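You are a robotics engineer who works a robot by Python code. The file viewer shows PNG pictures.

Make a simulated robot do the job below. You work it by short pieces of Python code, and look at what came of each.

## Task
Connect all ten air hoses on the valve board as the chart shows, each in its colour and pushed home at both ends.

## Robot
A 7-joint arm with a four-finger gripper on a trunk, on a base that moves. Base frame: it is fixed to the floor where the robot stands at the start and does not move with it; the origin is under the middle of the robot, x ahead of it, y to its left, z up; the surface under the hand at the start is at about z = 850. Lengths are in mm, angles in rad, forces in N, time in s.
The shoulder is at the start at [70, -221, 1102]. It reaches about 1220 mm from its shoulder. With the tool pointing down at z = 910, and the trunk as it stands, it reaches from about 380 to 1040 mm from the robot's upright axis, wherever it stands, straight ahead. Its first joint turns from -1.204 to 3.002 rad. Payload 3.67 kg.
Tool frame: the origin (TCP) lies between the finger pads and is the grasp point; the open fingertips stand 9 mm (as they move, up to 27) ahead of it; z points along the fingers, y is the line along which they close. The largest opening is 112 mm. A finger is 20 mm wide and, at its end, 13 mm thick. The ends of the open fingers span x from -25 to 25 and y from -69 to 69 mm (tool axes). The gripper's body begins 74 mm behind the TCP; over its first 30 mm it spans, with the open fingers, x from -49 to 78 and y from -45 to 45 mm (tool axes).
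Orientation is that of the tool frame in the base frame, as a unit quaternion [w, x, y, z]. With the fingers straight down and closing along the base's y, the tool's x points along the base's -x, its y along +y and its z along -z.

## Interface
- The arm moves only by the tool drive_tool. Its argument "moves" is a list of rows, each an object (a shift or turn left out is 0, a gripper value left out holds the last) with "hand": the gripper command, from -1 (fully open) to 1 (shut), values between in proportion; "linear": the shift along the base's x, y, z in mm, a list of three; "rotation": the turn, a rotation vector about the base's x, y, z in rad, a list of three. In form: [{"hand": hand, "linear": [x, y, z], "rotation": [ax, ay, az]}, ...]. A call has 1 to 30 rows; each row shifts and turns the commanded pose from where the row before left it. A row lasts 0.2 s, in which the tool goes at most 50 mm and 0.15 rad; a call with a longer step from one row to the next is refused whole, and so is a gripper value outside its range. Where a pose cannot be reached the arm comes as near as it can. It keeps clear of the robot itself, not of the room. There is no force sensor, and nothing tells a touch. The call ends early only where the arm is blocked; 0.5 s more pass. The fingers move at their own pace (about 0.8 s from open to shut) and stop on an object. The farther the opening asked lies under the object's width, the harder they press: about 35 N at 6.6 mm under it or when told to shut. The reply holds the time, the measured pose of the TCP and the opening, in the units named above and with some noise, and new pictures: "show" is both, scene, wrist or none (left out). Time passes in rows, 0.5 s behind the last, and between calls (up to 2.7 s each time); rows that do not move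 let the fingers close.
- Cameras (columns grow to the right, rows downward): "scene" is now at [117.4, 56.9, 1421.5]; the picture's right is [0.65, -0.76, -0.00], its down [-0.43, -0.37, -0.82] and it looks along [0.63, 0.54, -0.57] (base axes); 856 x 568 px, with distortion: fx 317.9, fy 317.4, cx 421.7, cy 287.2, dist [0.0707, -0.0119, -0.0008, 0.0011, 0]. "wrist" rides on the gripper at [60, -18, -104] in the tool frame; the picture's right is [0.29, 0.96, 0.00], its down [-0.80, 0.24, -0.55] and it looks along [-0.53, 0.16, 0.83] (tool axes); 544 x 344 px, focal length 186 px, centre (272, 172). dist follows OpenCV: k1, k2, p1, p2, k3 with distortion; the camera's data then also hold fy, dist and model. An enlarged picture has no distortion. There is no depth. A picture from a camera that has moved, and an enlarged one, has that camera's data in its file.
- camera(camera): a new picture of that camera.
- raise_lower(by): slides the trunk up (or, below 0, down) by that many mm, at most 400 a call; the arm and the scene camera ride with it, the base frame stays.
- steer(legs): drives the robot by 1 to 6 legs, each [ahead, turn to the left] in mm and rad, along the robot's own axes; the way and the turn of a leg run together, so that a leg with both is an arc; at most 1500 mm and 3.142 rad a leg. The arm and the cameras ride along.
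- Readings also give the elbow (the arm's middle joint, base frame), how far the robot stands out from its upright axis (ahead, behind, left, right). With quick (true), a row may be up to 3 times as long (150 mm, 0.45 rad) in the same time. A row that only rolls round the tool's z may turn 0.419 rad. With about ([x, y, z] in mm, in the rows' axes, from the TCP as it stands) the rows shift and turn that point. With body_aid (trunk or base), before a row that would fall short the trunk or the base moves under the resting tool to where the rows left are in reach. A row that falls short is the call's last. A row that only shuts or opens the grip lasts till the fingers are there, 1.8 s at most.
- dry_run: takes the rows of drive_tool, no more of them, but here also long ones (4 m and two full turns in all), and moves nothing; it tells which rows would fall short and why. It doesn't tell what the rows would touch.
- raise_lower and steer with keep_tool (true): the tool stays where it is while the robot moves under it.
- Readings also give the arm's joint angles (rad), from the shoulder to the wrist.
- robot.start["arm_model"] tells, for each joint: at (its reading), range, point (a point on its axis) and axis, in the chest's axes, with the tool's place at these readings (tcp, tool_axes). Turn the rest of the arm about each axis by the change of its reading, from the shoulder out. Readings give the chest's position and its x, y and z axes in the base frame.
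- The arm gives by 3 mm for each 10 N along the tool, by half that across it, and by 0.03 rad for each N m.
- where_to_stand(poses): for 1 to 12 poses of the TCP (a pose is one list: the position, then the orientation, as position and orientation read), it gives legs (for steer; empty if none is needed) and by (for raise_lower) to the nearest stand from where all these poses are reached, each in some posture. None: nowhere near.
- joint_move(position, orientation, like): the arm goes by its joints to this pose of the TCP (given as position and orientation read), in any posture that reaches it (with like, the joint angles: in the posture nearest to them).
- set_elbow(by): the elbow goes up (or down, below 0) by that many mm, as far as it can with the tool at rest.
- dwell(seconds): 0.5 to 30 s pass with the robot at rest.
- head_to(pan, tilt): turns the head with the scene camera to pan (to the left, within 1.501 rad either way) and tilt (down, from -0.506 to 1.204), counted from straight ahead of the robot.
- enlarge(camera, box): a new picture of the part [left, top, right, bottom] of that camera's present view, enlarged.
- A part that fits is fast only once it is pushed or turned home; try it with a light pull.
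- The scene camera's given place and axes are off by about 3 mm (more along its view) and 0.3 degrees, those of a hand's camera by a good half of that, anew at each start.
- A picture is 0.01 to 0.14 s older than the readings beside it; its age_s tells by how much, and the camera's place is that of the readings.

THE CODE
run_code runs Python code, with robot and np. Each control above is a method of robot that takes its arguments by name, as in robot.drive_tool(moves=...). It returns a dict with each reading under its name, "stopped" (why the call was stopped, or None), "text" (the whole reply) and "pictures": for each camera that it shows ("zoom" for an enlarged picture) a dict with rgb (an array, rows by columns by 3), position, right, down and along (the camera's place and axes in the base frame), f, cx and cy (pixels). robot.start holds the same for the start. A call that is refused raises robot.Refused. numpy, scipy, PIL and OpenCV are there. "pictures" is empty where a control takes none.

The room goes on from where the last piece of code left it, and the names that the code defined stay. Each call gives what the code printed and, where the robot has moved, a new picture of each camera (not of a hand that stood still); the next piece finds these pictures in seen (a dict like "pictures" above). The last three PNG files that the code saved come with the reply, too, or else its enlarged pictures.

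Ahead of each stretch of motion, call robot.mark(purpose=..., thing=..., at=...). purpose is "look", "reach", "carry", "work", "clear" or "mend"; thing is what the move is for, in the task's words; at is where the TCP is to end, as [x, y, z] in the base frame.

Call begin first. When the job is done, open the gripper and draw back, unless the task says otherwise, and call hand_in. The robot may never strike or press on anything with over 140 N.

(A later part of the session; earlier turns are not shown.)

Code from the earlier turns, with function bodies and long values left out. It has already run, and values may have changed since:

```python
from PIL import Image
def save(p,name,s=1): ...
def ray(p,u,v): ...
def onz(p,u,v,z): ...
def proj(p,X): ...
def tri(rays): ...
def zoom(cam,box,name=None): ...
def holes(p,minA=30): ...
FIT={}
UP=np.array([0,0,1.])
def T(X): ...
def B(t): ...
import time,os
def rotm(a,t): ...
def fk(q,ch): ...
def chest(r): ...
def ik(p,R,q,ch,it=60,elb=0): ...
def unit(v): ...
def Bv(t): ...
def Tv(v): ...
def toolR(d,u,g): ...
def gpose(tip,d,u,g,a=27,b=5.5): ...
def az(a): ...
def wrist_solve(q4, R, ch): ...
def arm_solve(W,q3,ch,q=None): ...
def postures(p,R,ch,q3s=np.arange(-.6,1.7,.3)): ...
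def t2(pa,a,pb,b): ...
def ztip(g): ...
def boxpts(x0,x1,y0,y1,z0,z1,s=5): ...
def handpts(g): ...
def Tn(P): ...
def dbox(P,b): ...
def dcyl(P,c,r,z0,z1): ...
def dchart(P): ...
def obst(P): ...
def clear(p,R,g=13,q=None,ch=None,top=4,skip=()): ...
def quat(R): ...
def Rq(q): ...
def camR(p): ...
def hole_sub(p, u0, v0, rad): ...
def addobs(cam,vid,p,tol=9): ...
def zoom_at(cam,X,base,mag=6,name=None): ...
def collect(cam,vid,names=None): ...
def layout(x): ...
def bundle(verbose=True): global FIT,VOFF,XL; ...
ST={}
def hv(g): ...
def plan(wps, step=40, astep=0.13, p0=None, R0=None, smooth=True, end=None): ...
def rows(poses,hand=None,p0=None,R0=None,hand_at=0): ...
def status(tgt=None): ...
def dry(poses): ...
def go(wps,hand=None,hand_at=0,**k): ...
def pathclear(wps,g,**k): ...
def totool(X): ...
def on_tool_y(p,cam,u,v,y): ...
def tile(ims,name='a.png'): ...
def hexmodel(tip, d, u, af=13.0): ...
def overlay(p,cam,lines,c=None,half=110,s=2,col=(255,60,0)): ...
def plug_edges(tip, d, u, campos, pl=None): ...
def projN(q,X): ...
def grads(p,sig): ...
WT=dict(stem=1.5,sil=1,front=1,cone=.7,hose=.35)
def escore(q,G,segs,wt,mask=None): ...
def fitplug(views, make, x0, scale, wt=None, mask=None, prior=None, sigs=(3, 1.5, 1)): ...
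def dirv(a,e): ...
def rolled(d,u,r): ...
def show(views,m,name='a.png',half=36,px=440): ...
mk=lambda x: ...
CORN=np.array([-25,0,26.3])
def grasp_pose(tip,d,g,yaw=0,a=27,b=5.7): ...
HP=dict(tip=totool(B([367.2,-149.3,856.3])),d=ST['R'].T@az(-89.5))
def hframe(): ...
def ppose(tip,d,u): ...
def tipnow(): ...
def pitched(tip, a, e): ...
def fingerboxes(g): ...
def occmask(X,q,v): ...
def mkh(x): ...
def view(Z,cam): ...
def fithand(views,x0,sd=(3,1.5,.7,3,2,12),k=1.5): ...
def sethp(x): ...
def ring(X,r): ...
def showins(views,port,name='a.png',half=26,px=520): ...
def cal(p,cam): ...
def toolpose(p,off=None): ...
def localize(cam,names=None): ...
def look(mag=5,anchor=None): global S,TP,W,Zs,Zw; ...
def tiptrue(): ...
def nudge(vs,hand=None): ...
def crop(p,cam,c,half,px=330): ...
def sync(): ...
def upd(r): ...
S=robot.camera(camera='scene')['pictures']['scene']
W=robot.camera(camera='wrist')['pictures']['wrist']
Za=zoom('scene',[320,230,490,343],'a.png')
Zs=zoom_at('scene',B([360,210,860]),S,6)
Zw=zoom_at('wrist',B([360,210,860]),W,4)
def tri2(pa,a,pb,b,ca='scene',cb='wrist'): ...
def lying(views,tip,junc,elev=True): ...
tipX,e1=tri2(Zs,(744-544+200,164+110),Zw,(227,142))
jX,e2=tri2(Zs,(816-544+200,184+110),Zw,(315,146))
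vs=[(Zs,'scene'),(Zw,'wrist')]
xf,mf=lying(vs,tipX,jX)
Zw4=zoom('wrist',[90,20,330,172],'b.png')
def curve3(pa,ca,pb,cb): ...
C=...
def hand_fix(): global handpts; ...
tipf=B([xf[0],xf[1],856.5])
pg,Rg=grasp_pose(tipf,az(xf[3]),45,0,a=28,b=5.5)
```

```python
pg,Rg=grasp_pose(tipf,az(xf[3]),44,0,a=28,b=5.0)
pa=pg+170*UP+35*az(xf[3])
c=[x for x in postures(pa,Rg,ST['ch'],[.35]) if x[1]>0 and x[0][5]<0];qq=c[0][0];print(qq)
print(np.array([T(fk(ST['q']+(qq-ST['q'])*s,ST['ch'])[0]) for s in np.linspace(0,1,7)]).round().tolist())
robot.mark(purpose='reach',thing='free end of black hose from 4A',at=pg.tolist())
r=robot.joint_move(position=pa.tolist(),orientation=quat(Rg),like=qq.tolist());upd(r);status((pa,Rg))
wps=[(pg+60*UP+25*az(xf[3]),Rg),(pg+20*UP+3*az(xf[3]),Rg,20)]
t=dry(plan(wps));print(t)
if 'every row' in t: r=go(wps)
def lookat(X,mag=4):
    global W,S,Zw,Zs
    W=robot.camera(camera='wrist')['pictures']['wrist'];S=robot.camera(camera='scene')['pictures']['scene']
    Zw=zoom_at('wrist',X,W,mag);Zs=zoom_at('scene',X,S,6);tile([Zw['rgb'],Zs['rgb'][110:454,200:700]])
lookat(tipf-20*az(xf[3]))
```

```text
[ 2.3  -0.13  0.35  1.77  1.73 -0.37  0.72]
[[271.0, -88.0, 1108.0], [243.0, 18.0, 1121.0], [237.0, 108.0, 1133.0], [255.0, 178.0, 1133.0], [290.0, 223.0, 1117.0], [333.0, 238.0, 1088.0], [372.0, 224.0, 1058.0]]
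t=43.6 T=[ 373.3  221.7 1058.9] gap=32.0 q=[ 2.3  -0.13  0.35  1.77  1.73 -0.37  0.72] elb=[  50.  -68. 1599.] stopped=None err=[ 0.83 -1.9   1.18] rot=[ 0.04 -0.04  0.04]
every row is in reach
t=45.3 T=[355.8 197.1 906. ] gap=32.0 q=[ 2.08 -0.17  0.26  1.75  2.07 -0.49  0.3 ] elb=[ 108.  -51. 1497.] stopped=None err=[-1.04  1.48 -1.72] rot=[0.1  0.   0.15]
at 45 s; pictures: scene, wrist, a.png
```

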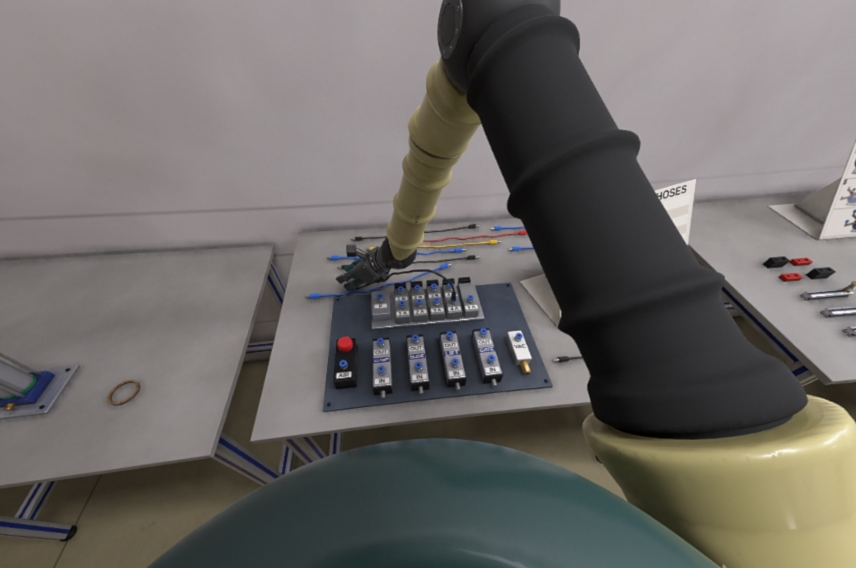

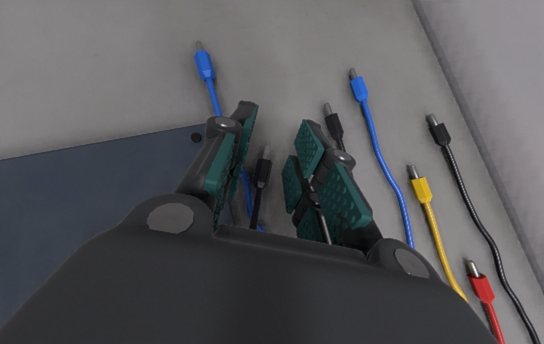

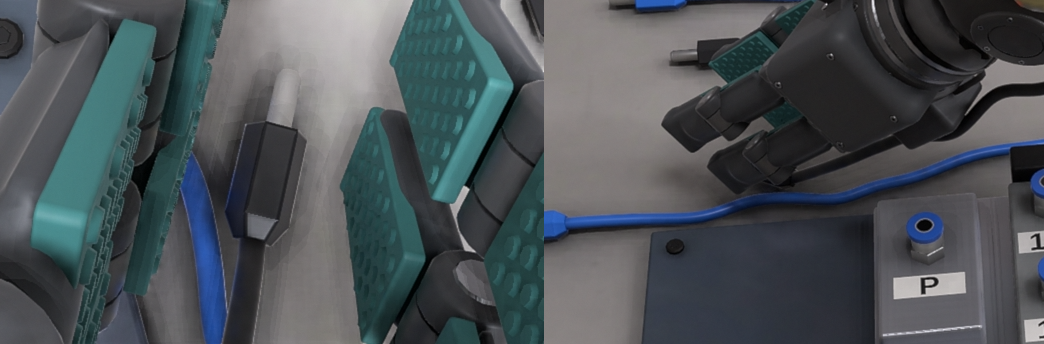

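```python
def lying1(Z,x0,z=856.4):
    mk=lambda x:(B([x[0],x[1],z]),az(x[2]),rolled(az(x[2]),UP,x[3]))
    v=[(Z,'wrist',None)]
    x,s=fitplug(v,mk,[x0[0],x0[1],x0[2],0],[1.5,1.5,3,5],sigs=(5,3,1.5,1),wt=dict(WT,hose=0));print('lying',x,round(s,1));return x,mk(x)
x,m=lying1(Zw,[xf[0],xf[1],xf[3]]);show([(Zw,'wrist')],m,'b.png',px=330)
for n,uv in dict(A1=(341,188),A2=(373,108),B1=(390,63)).items():print(n,on_tool_y(Zw,'wrist',*uv,16))
d=az(x[2]);wv=np.cross(d,UP)
pg,Rg=grasp_pose(m[0],d,44,0,a=28,b=5.0);print('ydir',Tv(Rg[:,1]),Tv(wv))
r=go([(pg+5.7*UP,Rg,10),(pg+5.7*UP+22*wv,Rg,8)]);print('corner z',(ST['p']+ST['R']@CORN)[2])
lookat(m[0]-20*d+14*wv)
```

```text
lying [371.27 221.22  61.07  14.88] 50.7
A1 [-25.06  16.    25.96]
A2 [-5.33 16.   26.  ]
B1 [ 4.31 16.   26.71]
ydir [ 0.88 -0.48  0.  ] [ 0.88 -0.48  0.  ]
t=46.7 T=[377.1 184.  894. ] gap=32.0 q=[ 2.04 -0.14  0.26  1.69  1.99 -0.47  0.35] elb=[ 119.  -69. 1482.] stopped=None err=[ 0.92 -0.73  0.62] rot=[ 0.11  0.1  -0.13]
corner z 857.7258461069445
at 47 s; pictures: scene, wrist, b.png, a.png
```

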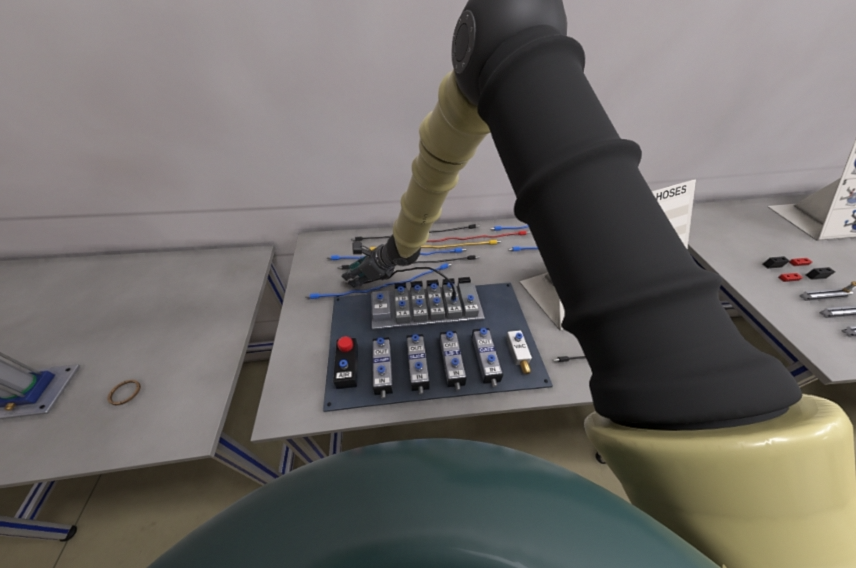

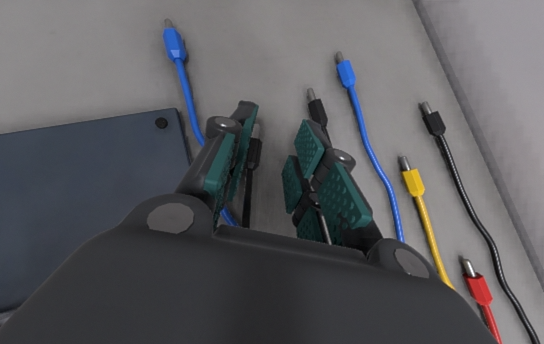

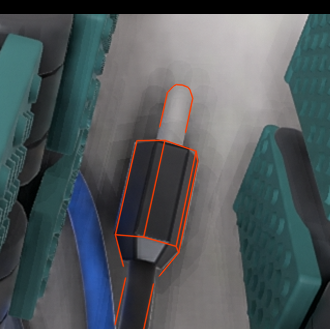

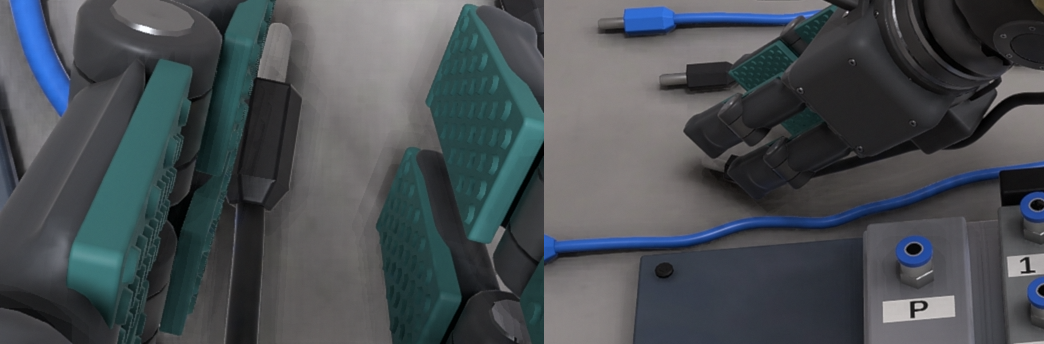

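```python
def click(Z,cam,tipuv,juv,z=856.4):
    q=cal(Z,cam);a=T(onz(q,*tipuv,z));b=T(onz(q,*juv,z));return [a[0],a[1],np.degrees(np.arctan2(a[1]-b[1],a[0]-b[0]))],np.linalg.norm(a-b)
x0,ln=click(Zw,'wrist',(279,25),(252,203));print(x0,ln)
x,m=lying1(Zw,x0);show([(Zw,'wrist')],m,'b.png',px=330)
d=az(x[2]);print('in tool',totool(m[0]),Tv(ST['R'][:,2]))
yaw=np.clip(61-x[2],-4,4)
pg,Rg=grasp_pose(m[0],d,44,yaw,a=28,b=5.0);pg=pg+3*Rg[:,1]
def close_at(pg,Rg,first=None):
    r=go([(pg,Rg,8)],hand=first);cz=(ST['p']+ST['R']@CORN)[2];print('corner z',cz)
    e=pg-ST['p'];mv=[{'linear':e.tolist(),'hand':hv(21)}] if np.linalg.norm(e)>.8 else []
    r=robot.drive_tool(moves=mv+[{'hand':1}]);upd(r);status((pg,Rg));print('corner z',(ST['p']+ST['R']@CORN)[2])
close_at(pg,Rg)
lookat(m[0]-20*d)
```

```text
[np.float64(384.73311966699157), np.float64(225.69025112021916), np.float64(65.54281662204828)] 39.84482532679436
lying [384.87 225.32  63.51  -0.38] 60.4
in tool [  0.61 -13.24  54.82] [ 0.35  0.63 -0.69]
t=47.6 T=[374.3 197.7 886.1] gap=32.0 q=[ 2.03 -0.16  0.26  1.68  2.03 -0.47  0.33] elb=[ 118.  -56. 1473.] stopped=None err=[ 0.05  0.2  -1.51] rot=[-0.09  0.04 -0.06]
corner z 849.8863747530825
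t=48.3 T=[374.  197.7 889.5] gap=4.8 q=[ 2.04 -0.16  0.26  1.68  2.02 -0.46  0.33] elb=[ 119.  -57. 1476.] stopped=None err=[-0.21  0.23  1.82] rot=[-0.55  0.07 -0.11]
corner z 853.2104001954156
at 48 s; pictures: scene, wrist, b.png, a.png
```

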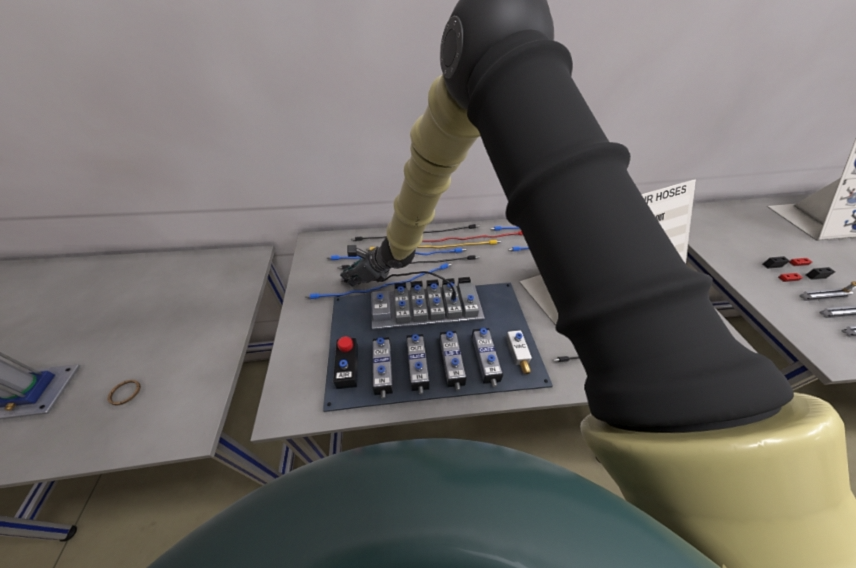

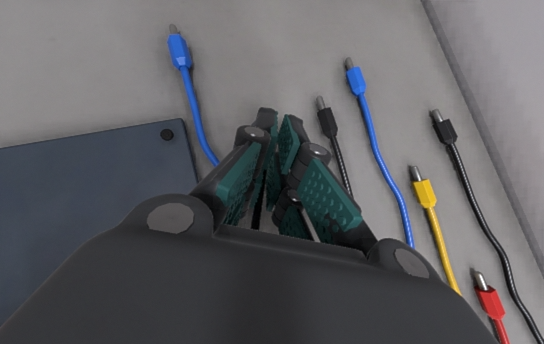

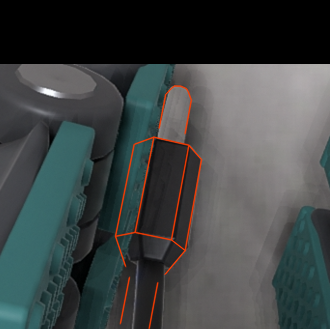

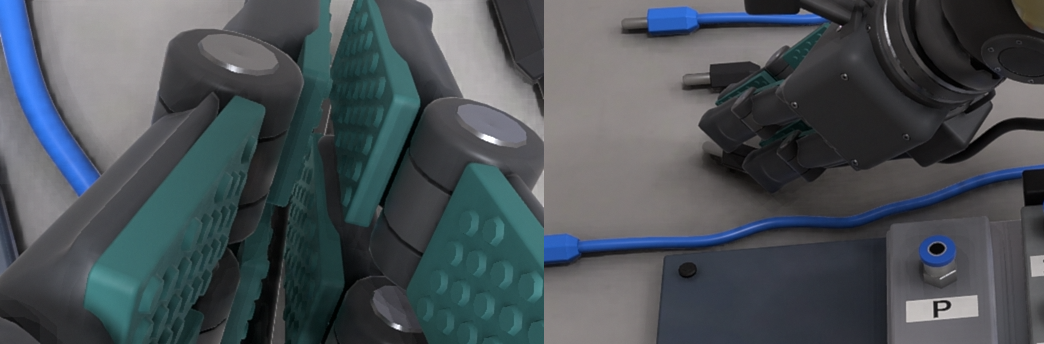

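```python
robot.mark(purpose='mend',thing='free end of black hose from 4A',at=(pg+12*d).tolist())
r=robot.drive_tool(moves=[{'hand':hv(26)}]);upd(r);status();print('corner z',(ST['p']+ST['R']@CORN)[2])
lookat(m[0]-10*d)
```

```text
t=48.9 T=[374.3 197.6 889.2] gap=26.1 q=[ 2.04 -0.16  0.26  1.68  2.02 -0.46  0.34] elb=[ 119.  -57. 1476.] stopped=None
corner z 852.897303995316
at 49 s; pictures: scene, wrist, a.png
```

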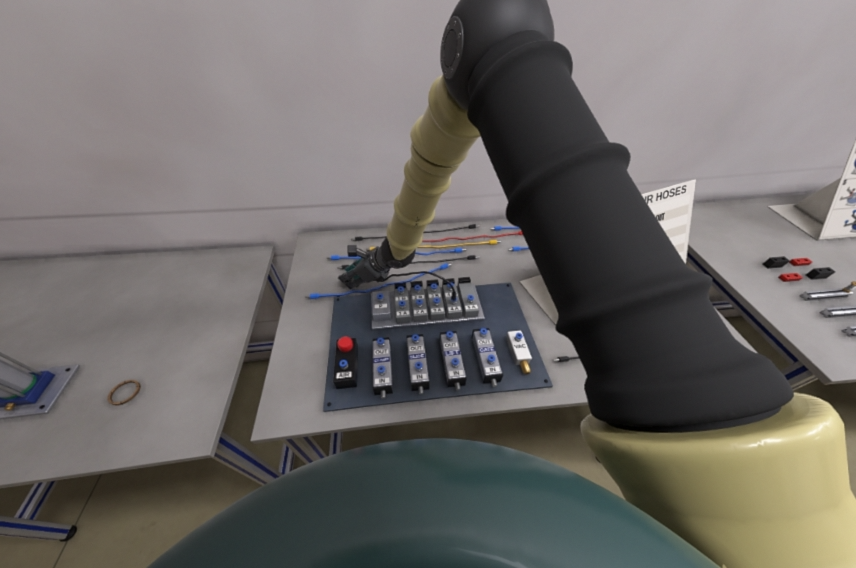

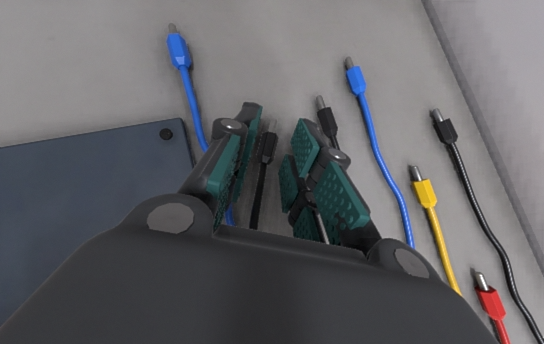

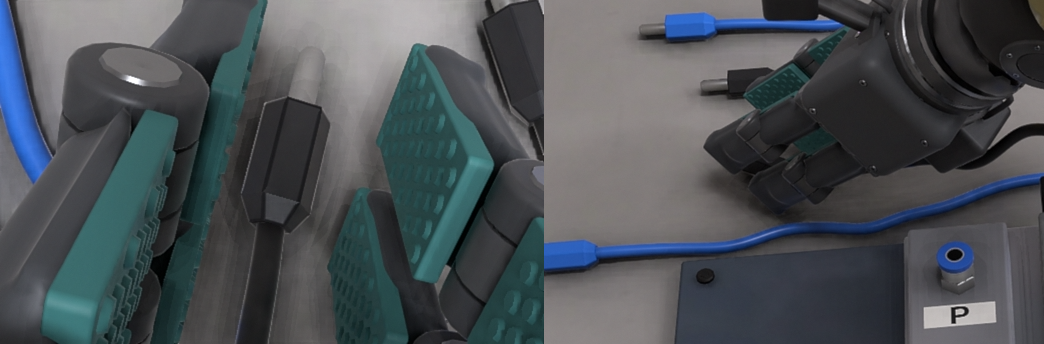

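```python
def go(wps,hand=None,hand_at=0,settle=0,**k):
    poses=plan(wps,**k);rw=rows(poses,hand,hand_at=hand_at)+[{'linear':[0,0,0]}]*settle
    for i in range(0,len(rw),30):
        r=robot.drive_tool(moves=rw[i:i+30]);upd(r)
        if r['stopped'] or 'short' in r['text']: print(r['text']);break
    status(wps[-1]);return r
x0,ln=click(Zw,'wrist',(315,47),(268,226));print(x0,ln)
x,m=lying1(Zw,x0);d=az(x[2])
pg,Rg=grasp_pose(m[0],d,44,np.clip(61-x[2],-3,3),a=27,b=5.3);print(Tv(pg-ST['p']))
r=go([(pg,Rg,8)],settle=1)
lookat(m[0]-20*d);x,m=lying1(Zw,x);print('ahead of corner',(m[0]-ST['p']-ST['R']@CORN)@az(x[2]),'corner z',(ST['p']+ST['R']@CORN)[2],totool(m[0]-27*az(x[2])))
show([(Zw,'wrist')],m,'b.png',px=330)
```

```text
[np.float64(397.23409507241973), np.float64(238.42684363386797), np.float64(58.842733993319996)] 41.01677393303328
lying [396.74 237.97  59.23   5.31] 51.7
[ 7.86 15.76 -1.81]
t=49.9 T=[381.7 214.  887.9] gap=26.1 q=[ 2.02 -0.17  0.28  1.65  2.01 -0.44  0.36] elb=[ 123.  -54. 1469.] stopped=None err=[-0.49  0.64  0.5 ] rot=[ 0.02  0.09 -0.  ]
lying [396.33 237.98  59.44   6.28] 58.0
ahead of corner 26.5135902099356 corner z 851.5986407165367 [-21.9    0.52  22.6 ]
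at 50 s; pictures: scene, wrist, a.png, b.png
```

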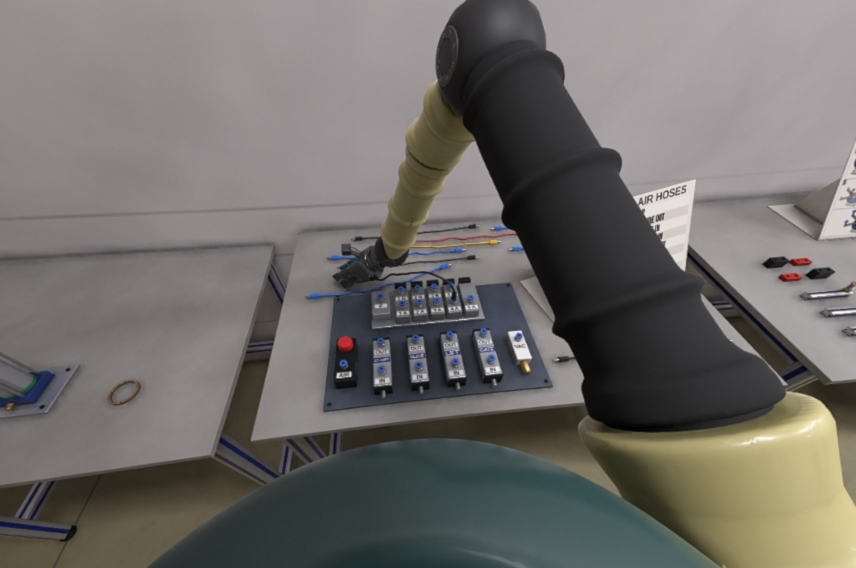

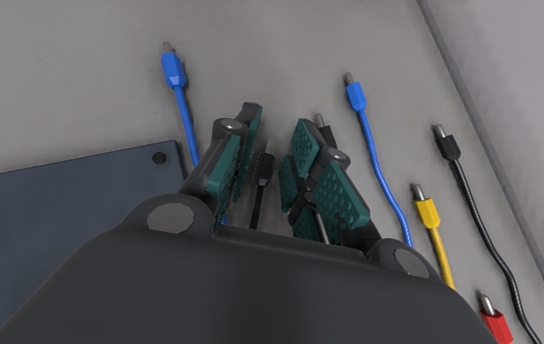

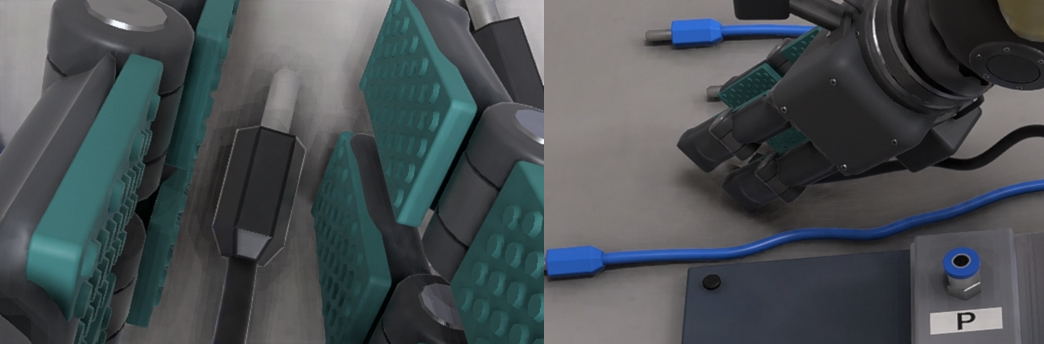

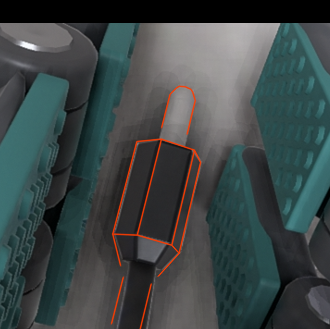

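```python
r=robot.drive_tool(moves=[{'linear':(-1.0*d-.3*UP).tolist(),'hand':hv(20)},{'hand':1}]);upd(r);status()
def guess_hp(m):
    c=totool(m[0])-CORN;dd=ST['R'].T@m[1];g=np.degrees(np.arctan2(dd[0],dd[2]));G=np.radians(g)
    return [c@[np.sin(G),0,np.cos(G)],c@[np.cos(G),0,-np.sin(G)],0,g,0,0]
x0=guess_hp(m);print(np.array(x0));sethp(x0)
HV=look(5);xh,s=fithand(HV[1:],x0);print(xh,s);show(HV,mkh(xh),px=330,half=28)
port='LIFT_IN';lean=90
wps=[(ST['p']+40*UP-15*d,ST['R'],25),pitched(B([320,180,960]),70,25),pitched(B([200,90,990]),85,65),pitched(B([95,-10,985]),90,90),ppose(FIT[port]+12*UP,-UP,az(lean))+(20,)]
print(pathclear(wps,15));print(dry(plan(wps)))
q=ST['q']
for p_,R_ in plan(wps):
    q,e,P=ik(p_,R_,q,ST['ch']);print(q,round(e,1),T(P[3]).round())
```

```text
t=50.7 T=[382.3 211.6 886.7] gap=15.1 q=[ 2.02 -0.17  0.28  1.65  2.01 -0.45  0.35] elb=[ 122.  -54. 1468.] stopped=None
[28.06  5.94  0.   43.54  0.    0.  ]
pose drift since reading [0. 0. 0.]
[28.    5.67 -0.13 42.65  0.49 -1.06] 16.73024035941144
(19.8, 'Bf', 'LIFT_IN')
every row is in reach
[ 2.06 -0.14  0.28  1.69  1.99 -0.45  0.37] 0.0 [ 116.  -64. 1488.]
[ 2.11 -0.13  0.3   1.72  1.92 -0.41  0.42] 0.0 [ 106.  -73. 1511.]
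[ 2.16 -0.1   0.34  1.75  1.59 -0.28  0.7 ] 0.0 [  93.  -84. 1538.]
[ 2.26 -0.22  0.25  1.77  1.29 -0.35  1.07] 0.0 [  60.  -26. 1572.]
[ 2.35 -0.37  0.15  1.78  1.16 -0.49  1.27] 0.0 [  18.   44. 1591.]
[ 2.39 -0.4   0.16  1.79  0.93 -0.5   1.47] 0.0 [  -2.   61. 1603.]
[ 2.42 -0.4   0.19  1.81  0.64 -0.5   1.69] 0.1 [ -13.   62. 1614.]
[ 2.45 -0.4   0.23  1.83  0.37 -0.52  1.91] 0.3 [ -22.   64. 1623.]
[ 2.47 -0.4   0.27  1.85  0.12 -0.56  2.1 ] 0.2 [ -30.   65. 1629.]
[ 2.49 -0.4   0.32  1.86 -0.09 -0.63  2.26] 0.1 [ -36.   67. 1634.]
[ 2.5  -0.4   0.36  1.88 -0.26 -0.71  2.38] 0.0 [ -41.   68. 1638.]
[ 2.51 -0.4   0.4   1.94 -0.43 -0.76  2.53] 0.0 [ -44.   69. 1640.]
[ 2.5  -0.4   0.43  2.   -0.58 -0.82  2.67] 0.0 [ -44.   71. 1639.]
[ 2.49 -0.4   0.47  2.07 -0.72 -0.89  2.8 ] 0.0 [ -39.   71. 1634.]
[ 2.46 -0.4   0.49  2.11 -0.81 -0.94  2.9 ] 0.0 [ -31.   72. 1626.]
[ 2.44 -0.4   0.48  2.14 -0.84 -0.92  2.95] 0.0 [ -22.   72. 1618.]
[ 2.41 -0.4   0.47  2.16 -0.88 -0.89  2.99] 0.0 [ -13.   71. 1609.]
[ 2.4  -0.4   0.45  2.18 -0.9  -0.85  3.  ] 5.6 [  -7.   70. 1604.]
[ 2.38 -0.4   0.43  2.2  -0.91 -0.8   3.  ] 12.2 [  -2.   70. 1598.]
at 51 s; pictures: scene, wrist, a.png
```

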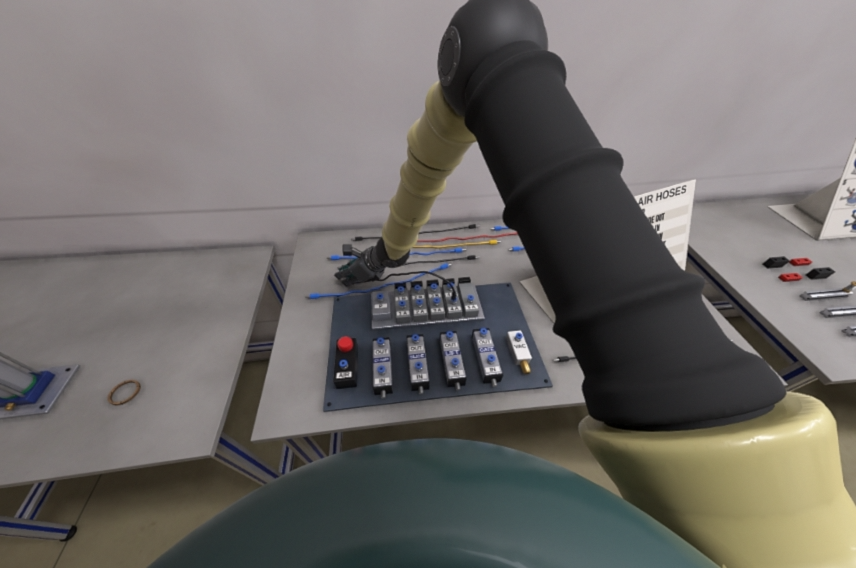

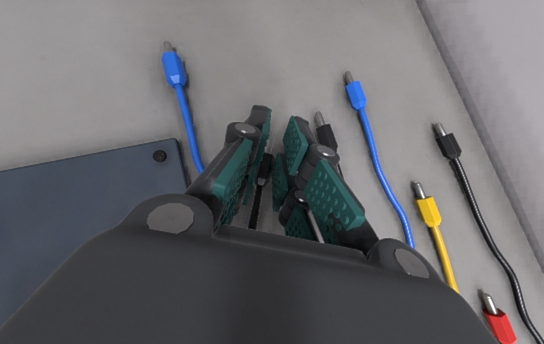

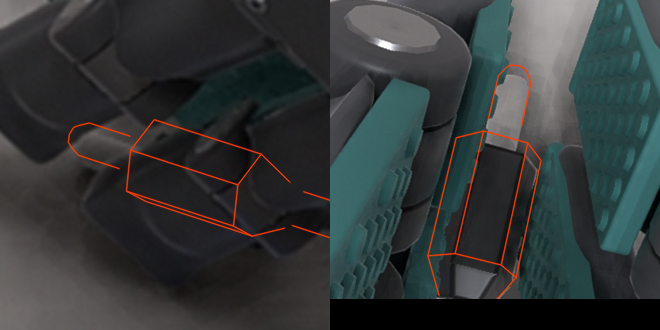

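```python
base_=plan(wps)
for a in (60,120):
    w2=wps+[ppose(FIT[port]-15*UP,-UP,az(lean)),ppose(FIT[port]-15*UP,-UP,az(a))];print(a,len(plan(w2)),dry(plan(w2)))
for g_,lab in((wps[1],'w1'),(wps[2],'w2'),(wps[3],'w3'),(wps[4],'w4')):
    for qq,m_,e in postures(g_[0],g_[1],ST['ch'],[.3,.6,.9]):
        if m_>0: print(lab,qq,e.round())
Image.new('RGB',(8,8)).save('a.png')
```

```text
60 24 every row is in reach
120 24 every row is in reach
w1 [ 2.33 -0.21  0.3   1.78 -2.51  0.35 -1.47] [  40.  -31. 1601.]
w1 [ 2.33 -0.21  0.3   1.78  0.63 -0.35  1.67] [  40.  -31. 1601.]
w1 [ 2.18  0.1   0.6   1.78  2.46  0.36 -0.38] [  88. -181. 1550.]
w1 [ 2.18  0.1   0.6   1.78 -0.68 -0.36  2.76] [  88. -181. 1550.]
w1 [ 1.98  0.31  0.9   1.78  1.9   0.62 -0.  ] [ 115. -282. 1457.]
w2 [ 2.34 -0.1   0.6   1.89  2.33  0.92 -0.32] [  37.  -73. 1615.]
w2 [ 2.34 -0.1   0.6   1.89 -0.82 -0.92  2.83] [  37.  -73. 1615.]
w2 [ 2.1   0.16  0.9   1.89  1.96  1.24 -0.08] [ 104. -203. 1519.]
w3 [ 2.35 -0.21  0.6   2.11  2.14  1.14 -0.08] [  28.  -20. 1611.]
w3 [2.03 0.14 0.9  2.11 1.84 1.6  0.12] [ 119. -191. 1490.]
w4 [ 2.19 -0.12  0.6   2.2   1.92  1.16  0.15] [  83.  -66. 1551.]
w4 [ 2.19 -0.12  0.6   2.2  -1.22 -1.16 -2.99] [  83.  -66. 1551.]
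w4 [1.87 0.22 0.9  2.2  1.69 1.65 0.26] [ 141. -236. 1409.]
w4 [ 1.87  0.22  0.9   2.2  -1.45 -1.65 -2.88] [ 141. -236. 1409.]
at 51 s; pictures: scene, wrist, a.png
```

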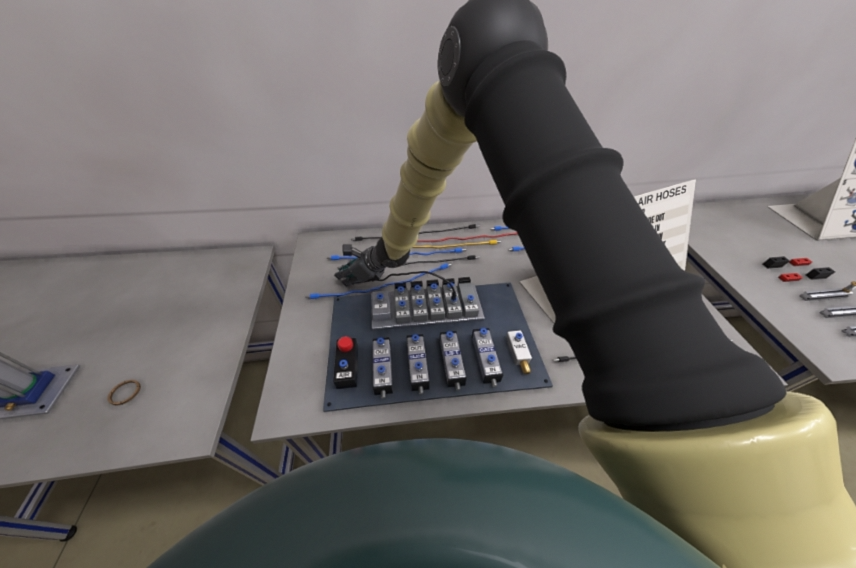

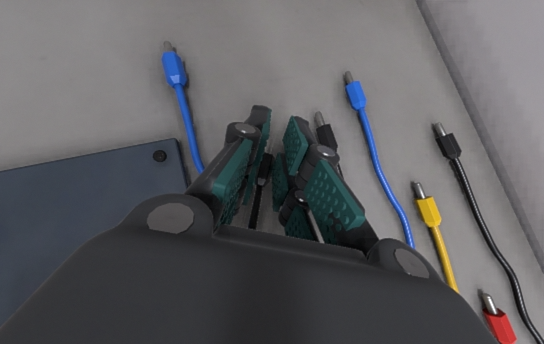

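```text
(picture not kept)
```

```python
robot.mark(purpose='carry',thing='black hose to LIFT IN',at=ppose(FIT[port]-15*UP,-UP,az(lean))[0].tolist())
wps=[(ST['p']+40*UP-15*d,ST['R'],25),pitched(B([320,180,960]),70,25),pitched(B([200,90,990]),85,65),pitched(B([85,-20,975]),90,90),ppose(FIT[port]+14*UP,-UP,az(lean))+(20,)]
r=go(wps,settle=1)
HV=look(5,port);xh,s=fithand(HV,x0);print(xh,s);sethp(xh);print('tip rel',Tv(tiptrue()[0]-FIT[port]),Tv(tiptrue()[1]));showins(HV,port,px=440)
zoom('scene',[340,250,520,400],'b.png')
```

```text
t=55.9 T=[ 49.2 -17.7 955.9] gap=15.1 q=[ 2.22 -0.16  0.58  2.21  1.96  1.12  0.13] elb=[  70.  -48. 1564.] stopped=None err=[-2.68  1.5   0.8 ] rot=[0.11 0.05 0.16]
pose drift since reading [0. 0. 0.]
anchors 5 [ 0.83 -0.37  0.04 -0.66  0.39  1.74] 5 [ 0.07  0.   -0.05 -0.02  0.09  0.06]
[28.77  5.62 -0.18 47.1  -0.3  -0.27] 34.31151274744684
tip rel [-2.11  3.21 13.99] [-0.    0.06 -1.  ]
at 56 s; pictures: scene, wrist, a.png, b.png
```

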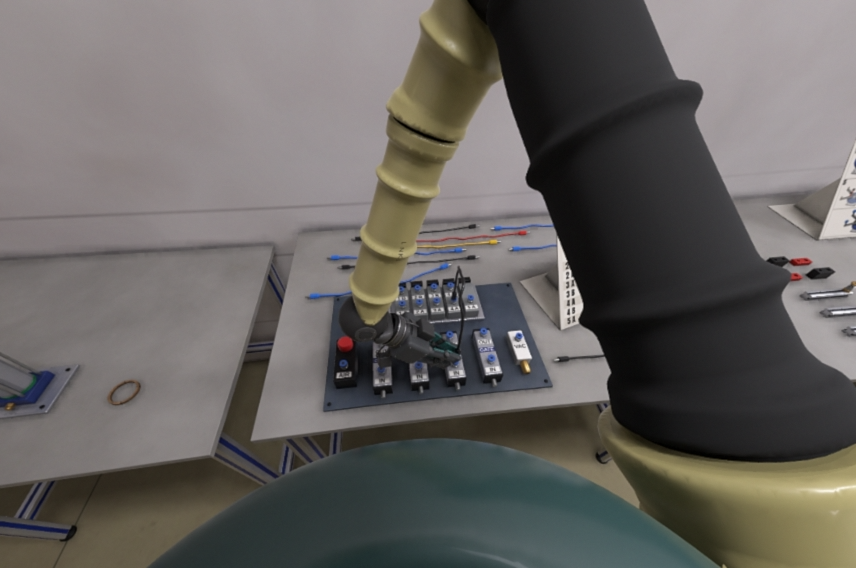

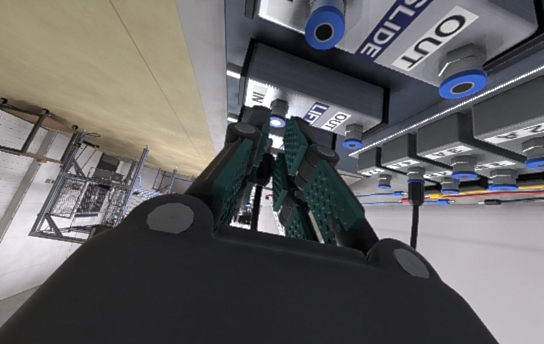

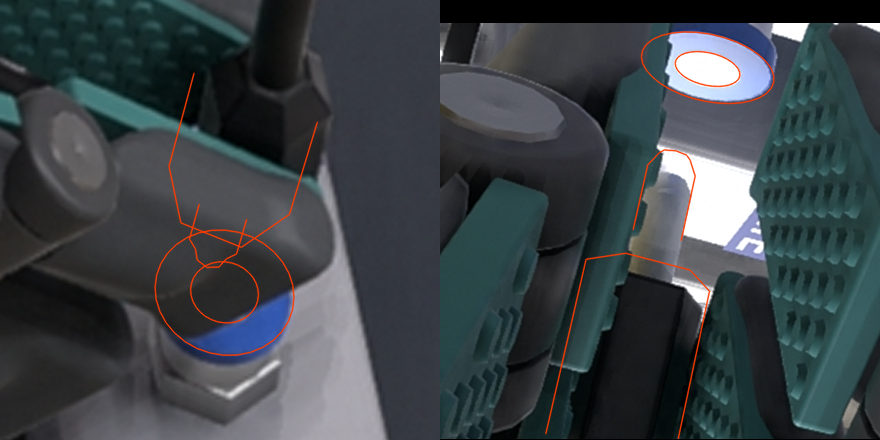

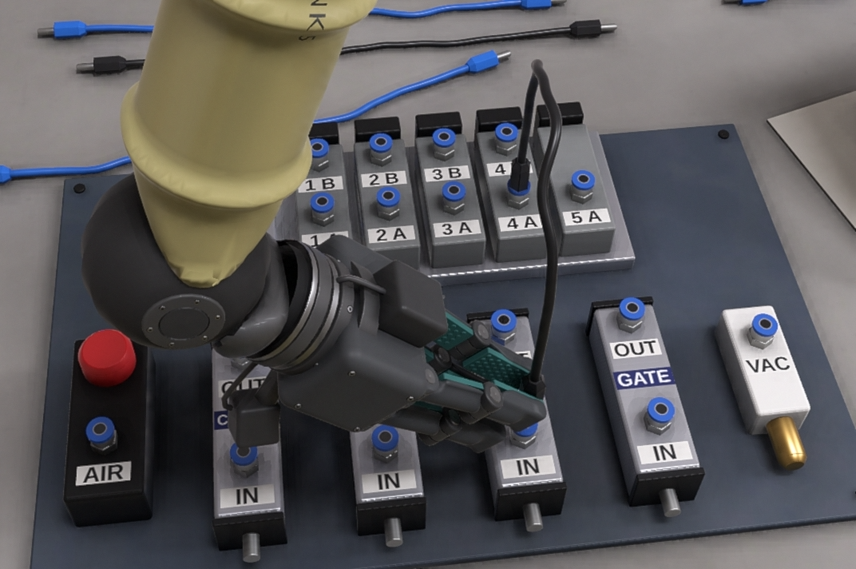

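```python
def fitmulti(views,x0,sd=(4,3,.7,6,2,15),starts=None):
    x0=np.array(x0,float);sd=np.array(sd);qs=[cal(v[0],v[1]) for v in views];Gs=[grads(v[0],2.5 if v[1]=='wrist' else 1.5) for v in views]
    wt=dict(WT,hose=0);prior=lambda x:1.0*(((x-x0)/sd)**2).sum()
    def sc(x):
        m=mkh(x);s=0
        for v,q,G in zip(views,qs,Gs):
            p,R=v[2];s+=escore(q,G,plug_edges(p+R@m[0],R@m[1],R@m[2],q['position']),wt,lambda X,q_:occmask(X,q_,v))
        return s-prior(x)
    c=[x0+[da,db,0,dg,0,0] for da in(-4,-2,0,2,4) for db in(-4.5,-3,-1.5,0,1.5,3) for dg in(-8,0,8)]
    c.sort(key=lambda x:-sc(x));res=[]
    for x in c[:4]:
        res.append(fitplug(views,mkh,x,[1,1,.6,3,2,6],mask=occmask,prior=prior,sigs=(2,1.1),wt=wt))
    res.sort(key=lambda t:-t[1])
    for x,s in res:print('  fit',x,round(s,1))
    return res[0][0]
t0=time.time();xh=fitmulti(HV,x0);print(time.time()-t0)
sethp(xh);print('tip rel',Tv(tiptrue()[0]-FIT[port]),Tv(tiptrue()[1]));show(HV,mkh(xh),px=600,half=30)
```

```text
fit [26.93  3.62 -0.19 44.49  1.07  3.42] 62.3
  fit [26.91  3.64 -0.23 44.05  1.23  3.61] 62.0
  fit [26.87  3.84 -0.37 44.11  1.39 -3.2 ] 61.1
  fit [28.71  3.58  0.16 44.86 -0.16 -0.43] 46.8
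2.8779358863830566
tip rel [-1.46 -0.13 15.49] [ 0.02  0.02 -1.  ]
at 56 s; pictures: a.png
```

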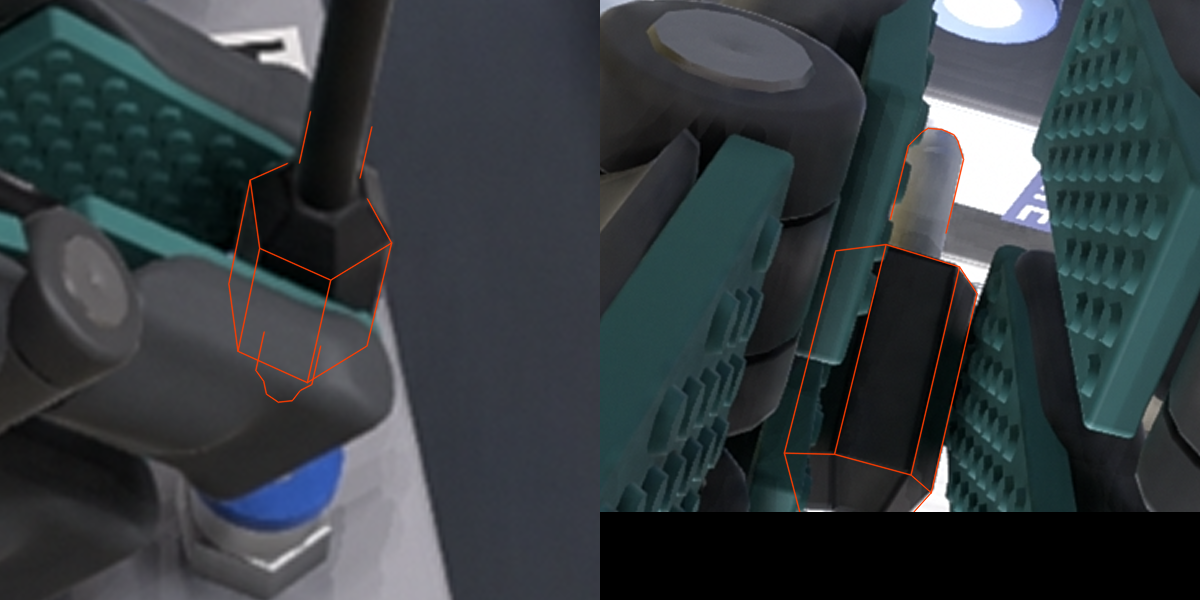

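```python
def enter(port,depth=4):
    e=FIT[port]-tiptrue()[0];exy=e*[1,1,0];h=-e[2]
    n=max(1,int(np.ceil((h-4+depth)/4.5)))
    print(clear(TP[0]+e-15*UP,TP[1],ST['gap'],top=3))
    nudge([exy-min(4,h-4)*UP]+[-(h-min(4,h-4)+depth)/n*UP]*n)
def check(port,px=400):
    global HV
    HV=look(5,port);print('tip rel (unslipped)',Tv(tiptrue()[0]-FIT[port]),Tv(tiptrue()[1]));showins(HV,port,px=px)
robot.mark(purpose='work',thing='black hose into LIFT IN',at=ppose(FIT[port]-15*UP,-UP,az(lean))[0].tolist())
enter(port);check(port)
```

```text
[(1.4, 'Bf', 'cyl'), (1.9, 'A', 'LIFT_IN'), (10.3, 'Bf', 'LIFT_IN')]
t=57.4 T=[ 51.1 -16.9 936.2] gap=15.1 q=[ 2.18 -0.18  0.56  2.19  1.94  1.1   0.15] elb=[  82.  -41. 1545.] stopped=None
pose drift since reading [0. 0. 0.]
anchors 3 [ 0.31  0.18  0.03 -0.24  0.32 -1.17] 7 [ 0.04 -0.02  0.05  0.01  0.03 -0.02]
tip rel (unslipped) [ 0.03  0.42 -3.51] [ 0.02  0.01 -1.  ]
at 57 s; pictures: scene, wrist, a.png
```

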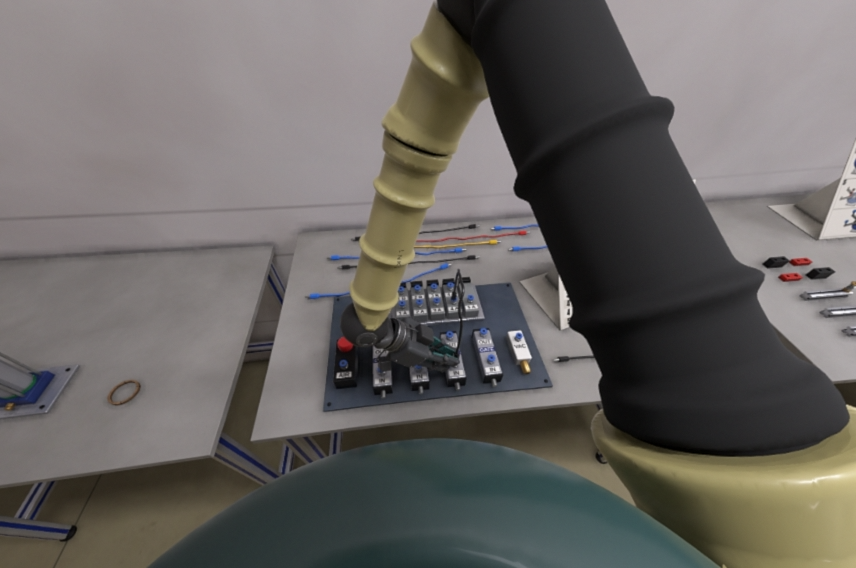

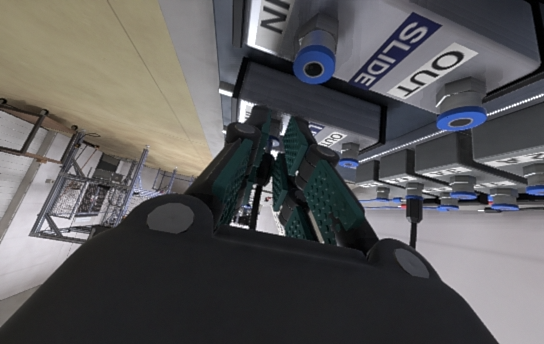

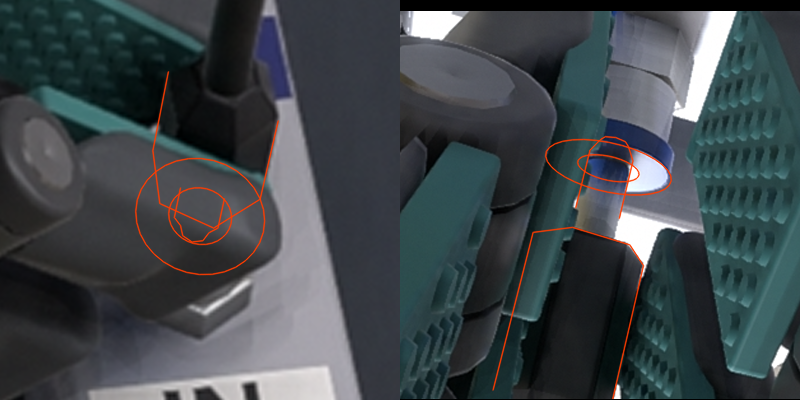

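```python
def pushhome(port,extra=3.,pull=5.5):
    global HV,PH
    rem=15+(tiptrue()[0]-FIT[port])[2];n=int(np.ceil((rem+extra)/5))
    nudge([-(rem+extra)/n*UP]*n);HVa=look(5,port);za=(tiptrue()[0]-FIT[port]);print('pushed: tip rel',Tv(za));pa=ST['p'].copy()
    ims=[crop(Zs,'scene',FIT[port]+5*UP,22),crop(Zw,'wrist',FIT[port]+5*UP,22)]
    if pull:
        nudge([pull/2*UP]*2);HV=look(5,port);print('pulled: tip rel',Tv(tiptrue()[0]-FIT[port]),'hand moved',Tv(ST['p']-pa))
        ims+=[crop(Zs,'scene',FIT[port]+5*UP,22),crop(Zw,'wrist',FIT[port]+5*UP,22)]
    tile(ims)
pushhome(port)
```

```text
t=58.3 T=[ 51.3 -16.7 926.4] gap=15.1 q=[ 2.16 -0.19  0.55  2.17  1.93  1.11  0.16] elb=[  85.  -34. 1533.] stopped=None
pose drift since reading [0. 0. 0.]
anchors 2 [ 0.51 -0.54 -0.11  1.21  0.91  0.56] 7 [ 0.09  0.04 -0.09 -0.04  0.07 -0.01]
pushed: tip rel [  0.09   0.56 -13.76]
t=58.9 T=[ 51.8 -17.1 925.5] gap=15.1 q=[ 2.16 -0.18  0.56  2.18  1.93  1.1   0.16] elb=[  83.  -34. 1535.] stopped=None
pose drift since reading [0. 0. 0.]
anchors 2 [-0.1   0.2  -0.21 -0.64  0.53 -0.11] 7 [ 0.09 -0.    0.03 -0.01  0.08 -0.01]
pulled: tip rel [  0.29   0.44 -14.14] hand moved [ 0.44 -0.33 -0.96]
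at 59 s; pictures: scene, wrist, a.png
```

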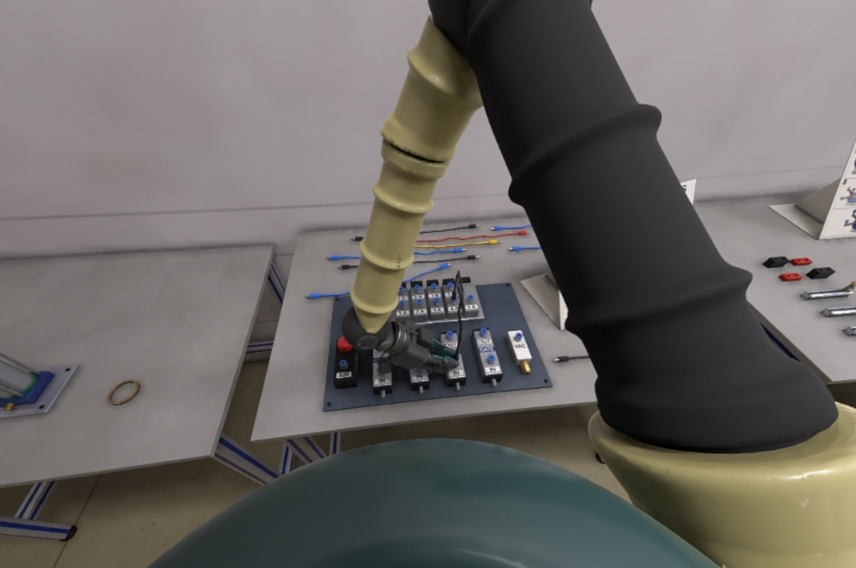

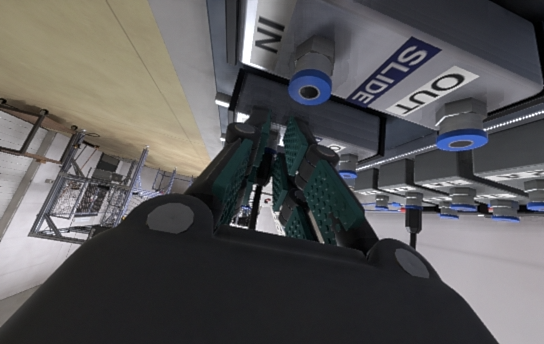

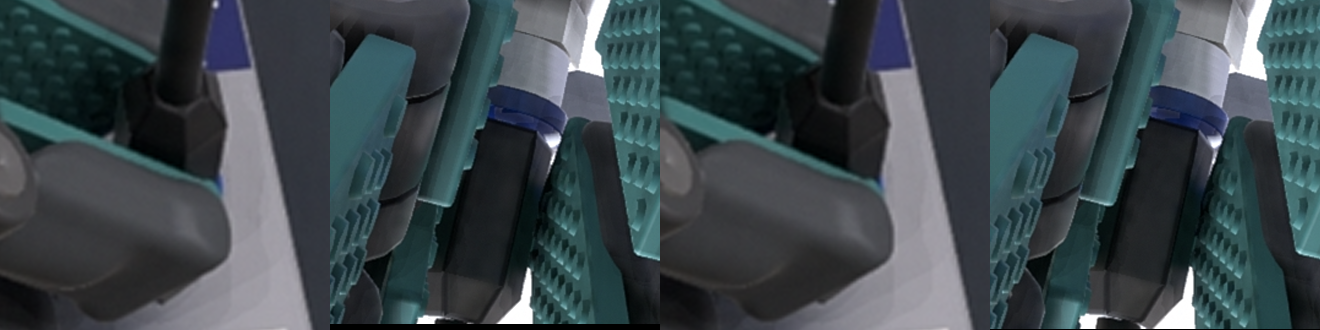

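```python
HV=look(6,port);print('tip rel (unslipped)',Tv(tiptrue()[0]-FIT[port]))
Z4=zoom_at('wrist',FIT['4A']+5*UP,W,6);Z4['off']=Zw['off']
def seated(Z,cam,port,depth=15,half=18,px=440,roll=0):
    q=cal(Z,cam);c=FIT[port]+3*UP;h=half*q['f']/((c-q['position'])@q['along'])
    return overlay(Z,cam,[ring(FIT[port],8.4)],c,h,px/2/h)
x,s=fithand(HV,HP['x']);print(x,s)
tile([seated(Z4,'wrist','4A'),seated(Zw,'wrist',port),crop(Zw,'wrist',FIT[port]+3*UP,12,440)])
```

```text
pose drift since reading [0. 0. 0.]
anchors 2 [-0.1   0.2  -0.22 -0.65  0.56 -0.18] 7 [ 0.09 -0.    0.03 -0.01  0.08 -0.01]
tip rel (unslipped) [  0.29   0.45 -14.13]
[26.97  3.4  -0.17 42.85  1.25  2.13] 53.63947215636354
at 59 s; pictures: a.png
```

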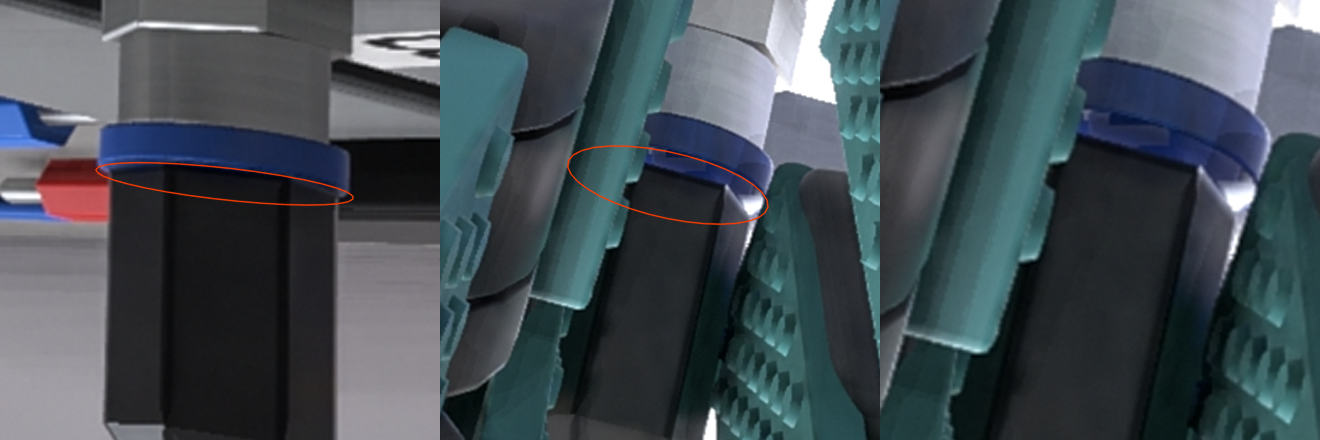

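```python
pa=ST['p'].copy()
nudge([-4.5*UP,-4*UP,0*UP]);HV=look(6,port);print('pushed: tip rel',Tv(tiptrue()[0]-FIT[port]),'moved',Tv(ST['p']-pa));i1=crop(Zw,'wrist',FIT[port]+3*UP,12,400)
nudge([5.5*UP,5*UP,0*UP]);HV=look(6,port);print('pulled: tip rel',Tv(tiptrue()[0]-FIT[port]),'moved',Tv(ST['p']-pa));i2=crop(Zw,'wrist',FIT[port]+3*UP,12,400)
tile([i1,i2])
```

```text
t=59.7 T=[ 51.9 -17.7 925.2] gap=15.1 q=[ 2.15 -0.2   0.55  2.17  1.93  1.11  0.16] elb=[  86.  -32. 1533.] stopped=None
pose drift since reading [0. 0. 0.]
anchors 1 [ 0.53 -0.51 -0.17  1.03  1.27 -0.42] 7 [ 0.05 -0.07  0.05  0.04  0.04 -0.03]
pushed: tip rel [  0.98  -0.56 -14.6 ] moved [ 0.16 -0.61 -0.22]
t=60.6 T=[ 50.6 -16.6 927.9] gap=15.1 q=[ 2.17 -0.18  0.55  2.18  1.92  1.09  0.15] elb=[  83.  -34. 1539.] stopped=None
pose drift since reading [0. 0. 0.]
anchors 2 [ 1.13 -0.18  0.2   0.81  0.19  1.36] 7 [ 0.13 -0.01  0.07 -0.01  0.11 -0.02]
pulled: tip rel [  0.15   1.21 -12.86] moved [-1.15  0.49  2.47]
at 61 s; pictures: scene, wrist, a.png
```

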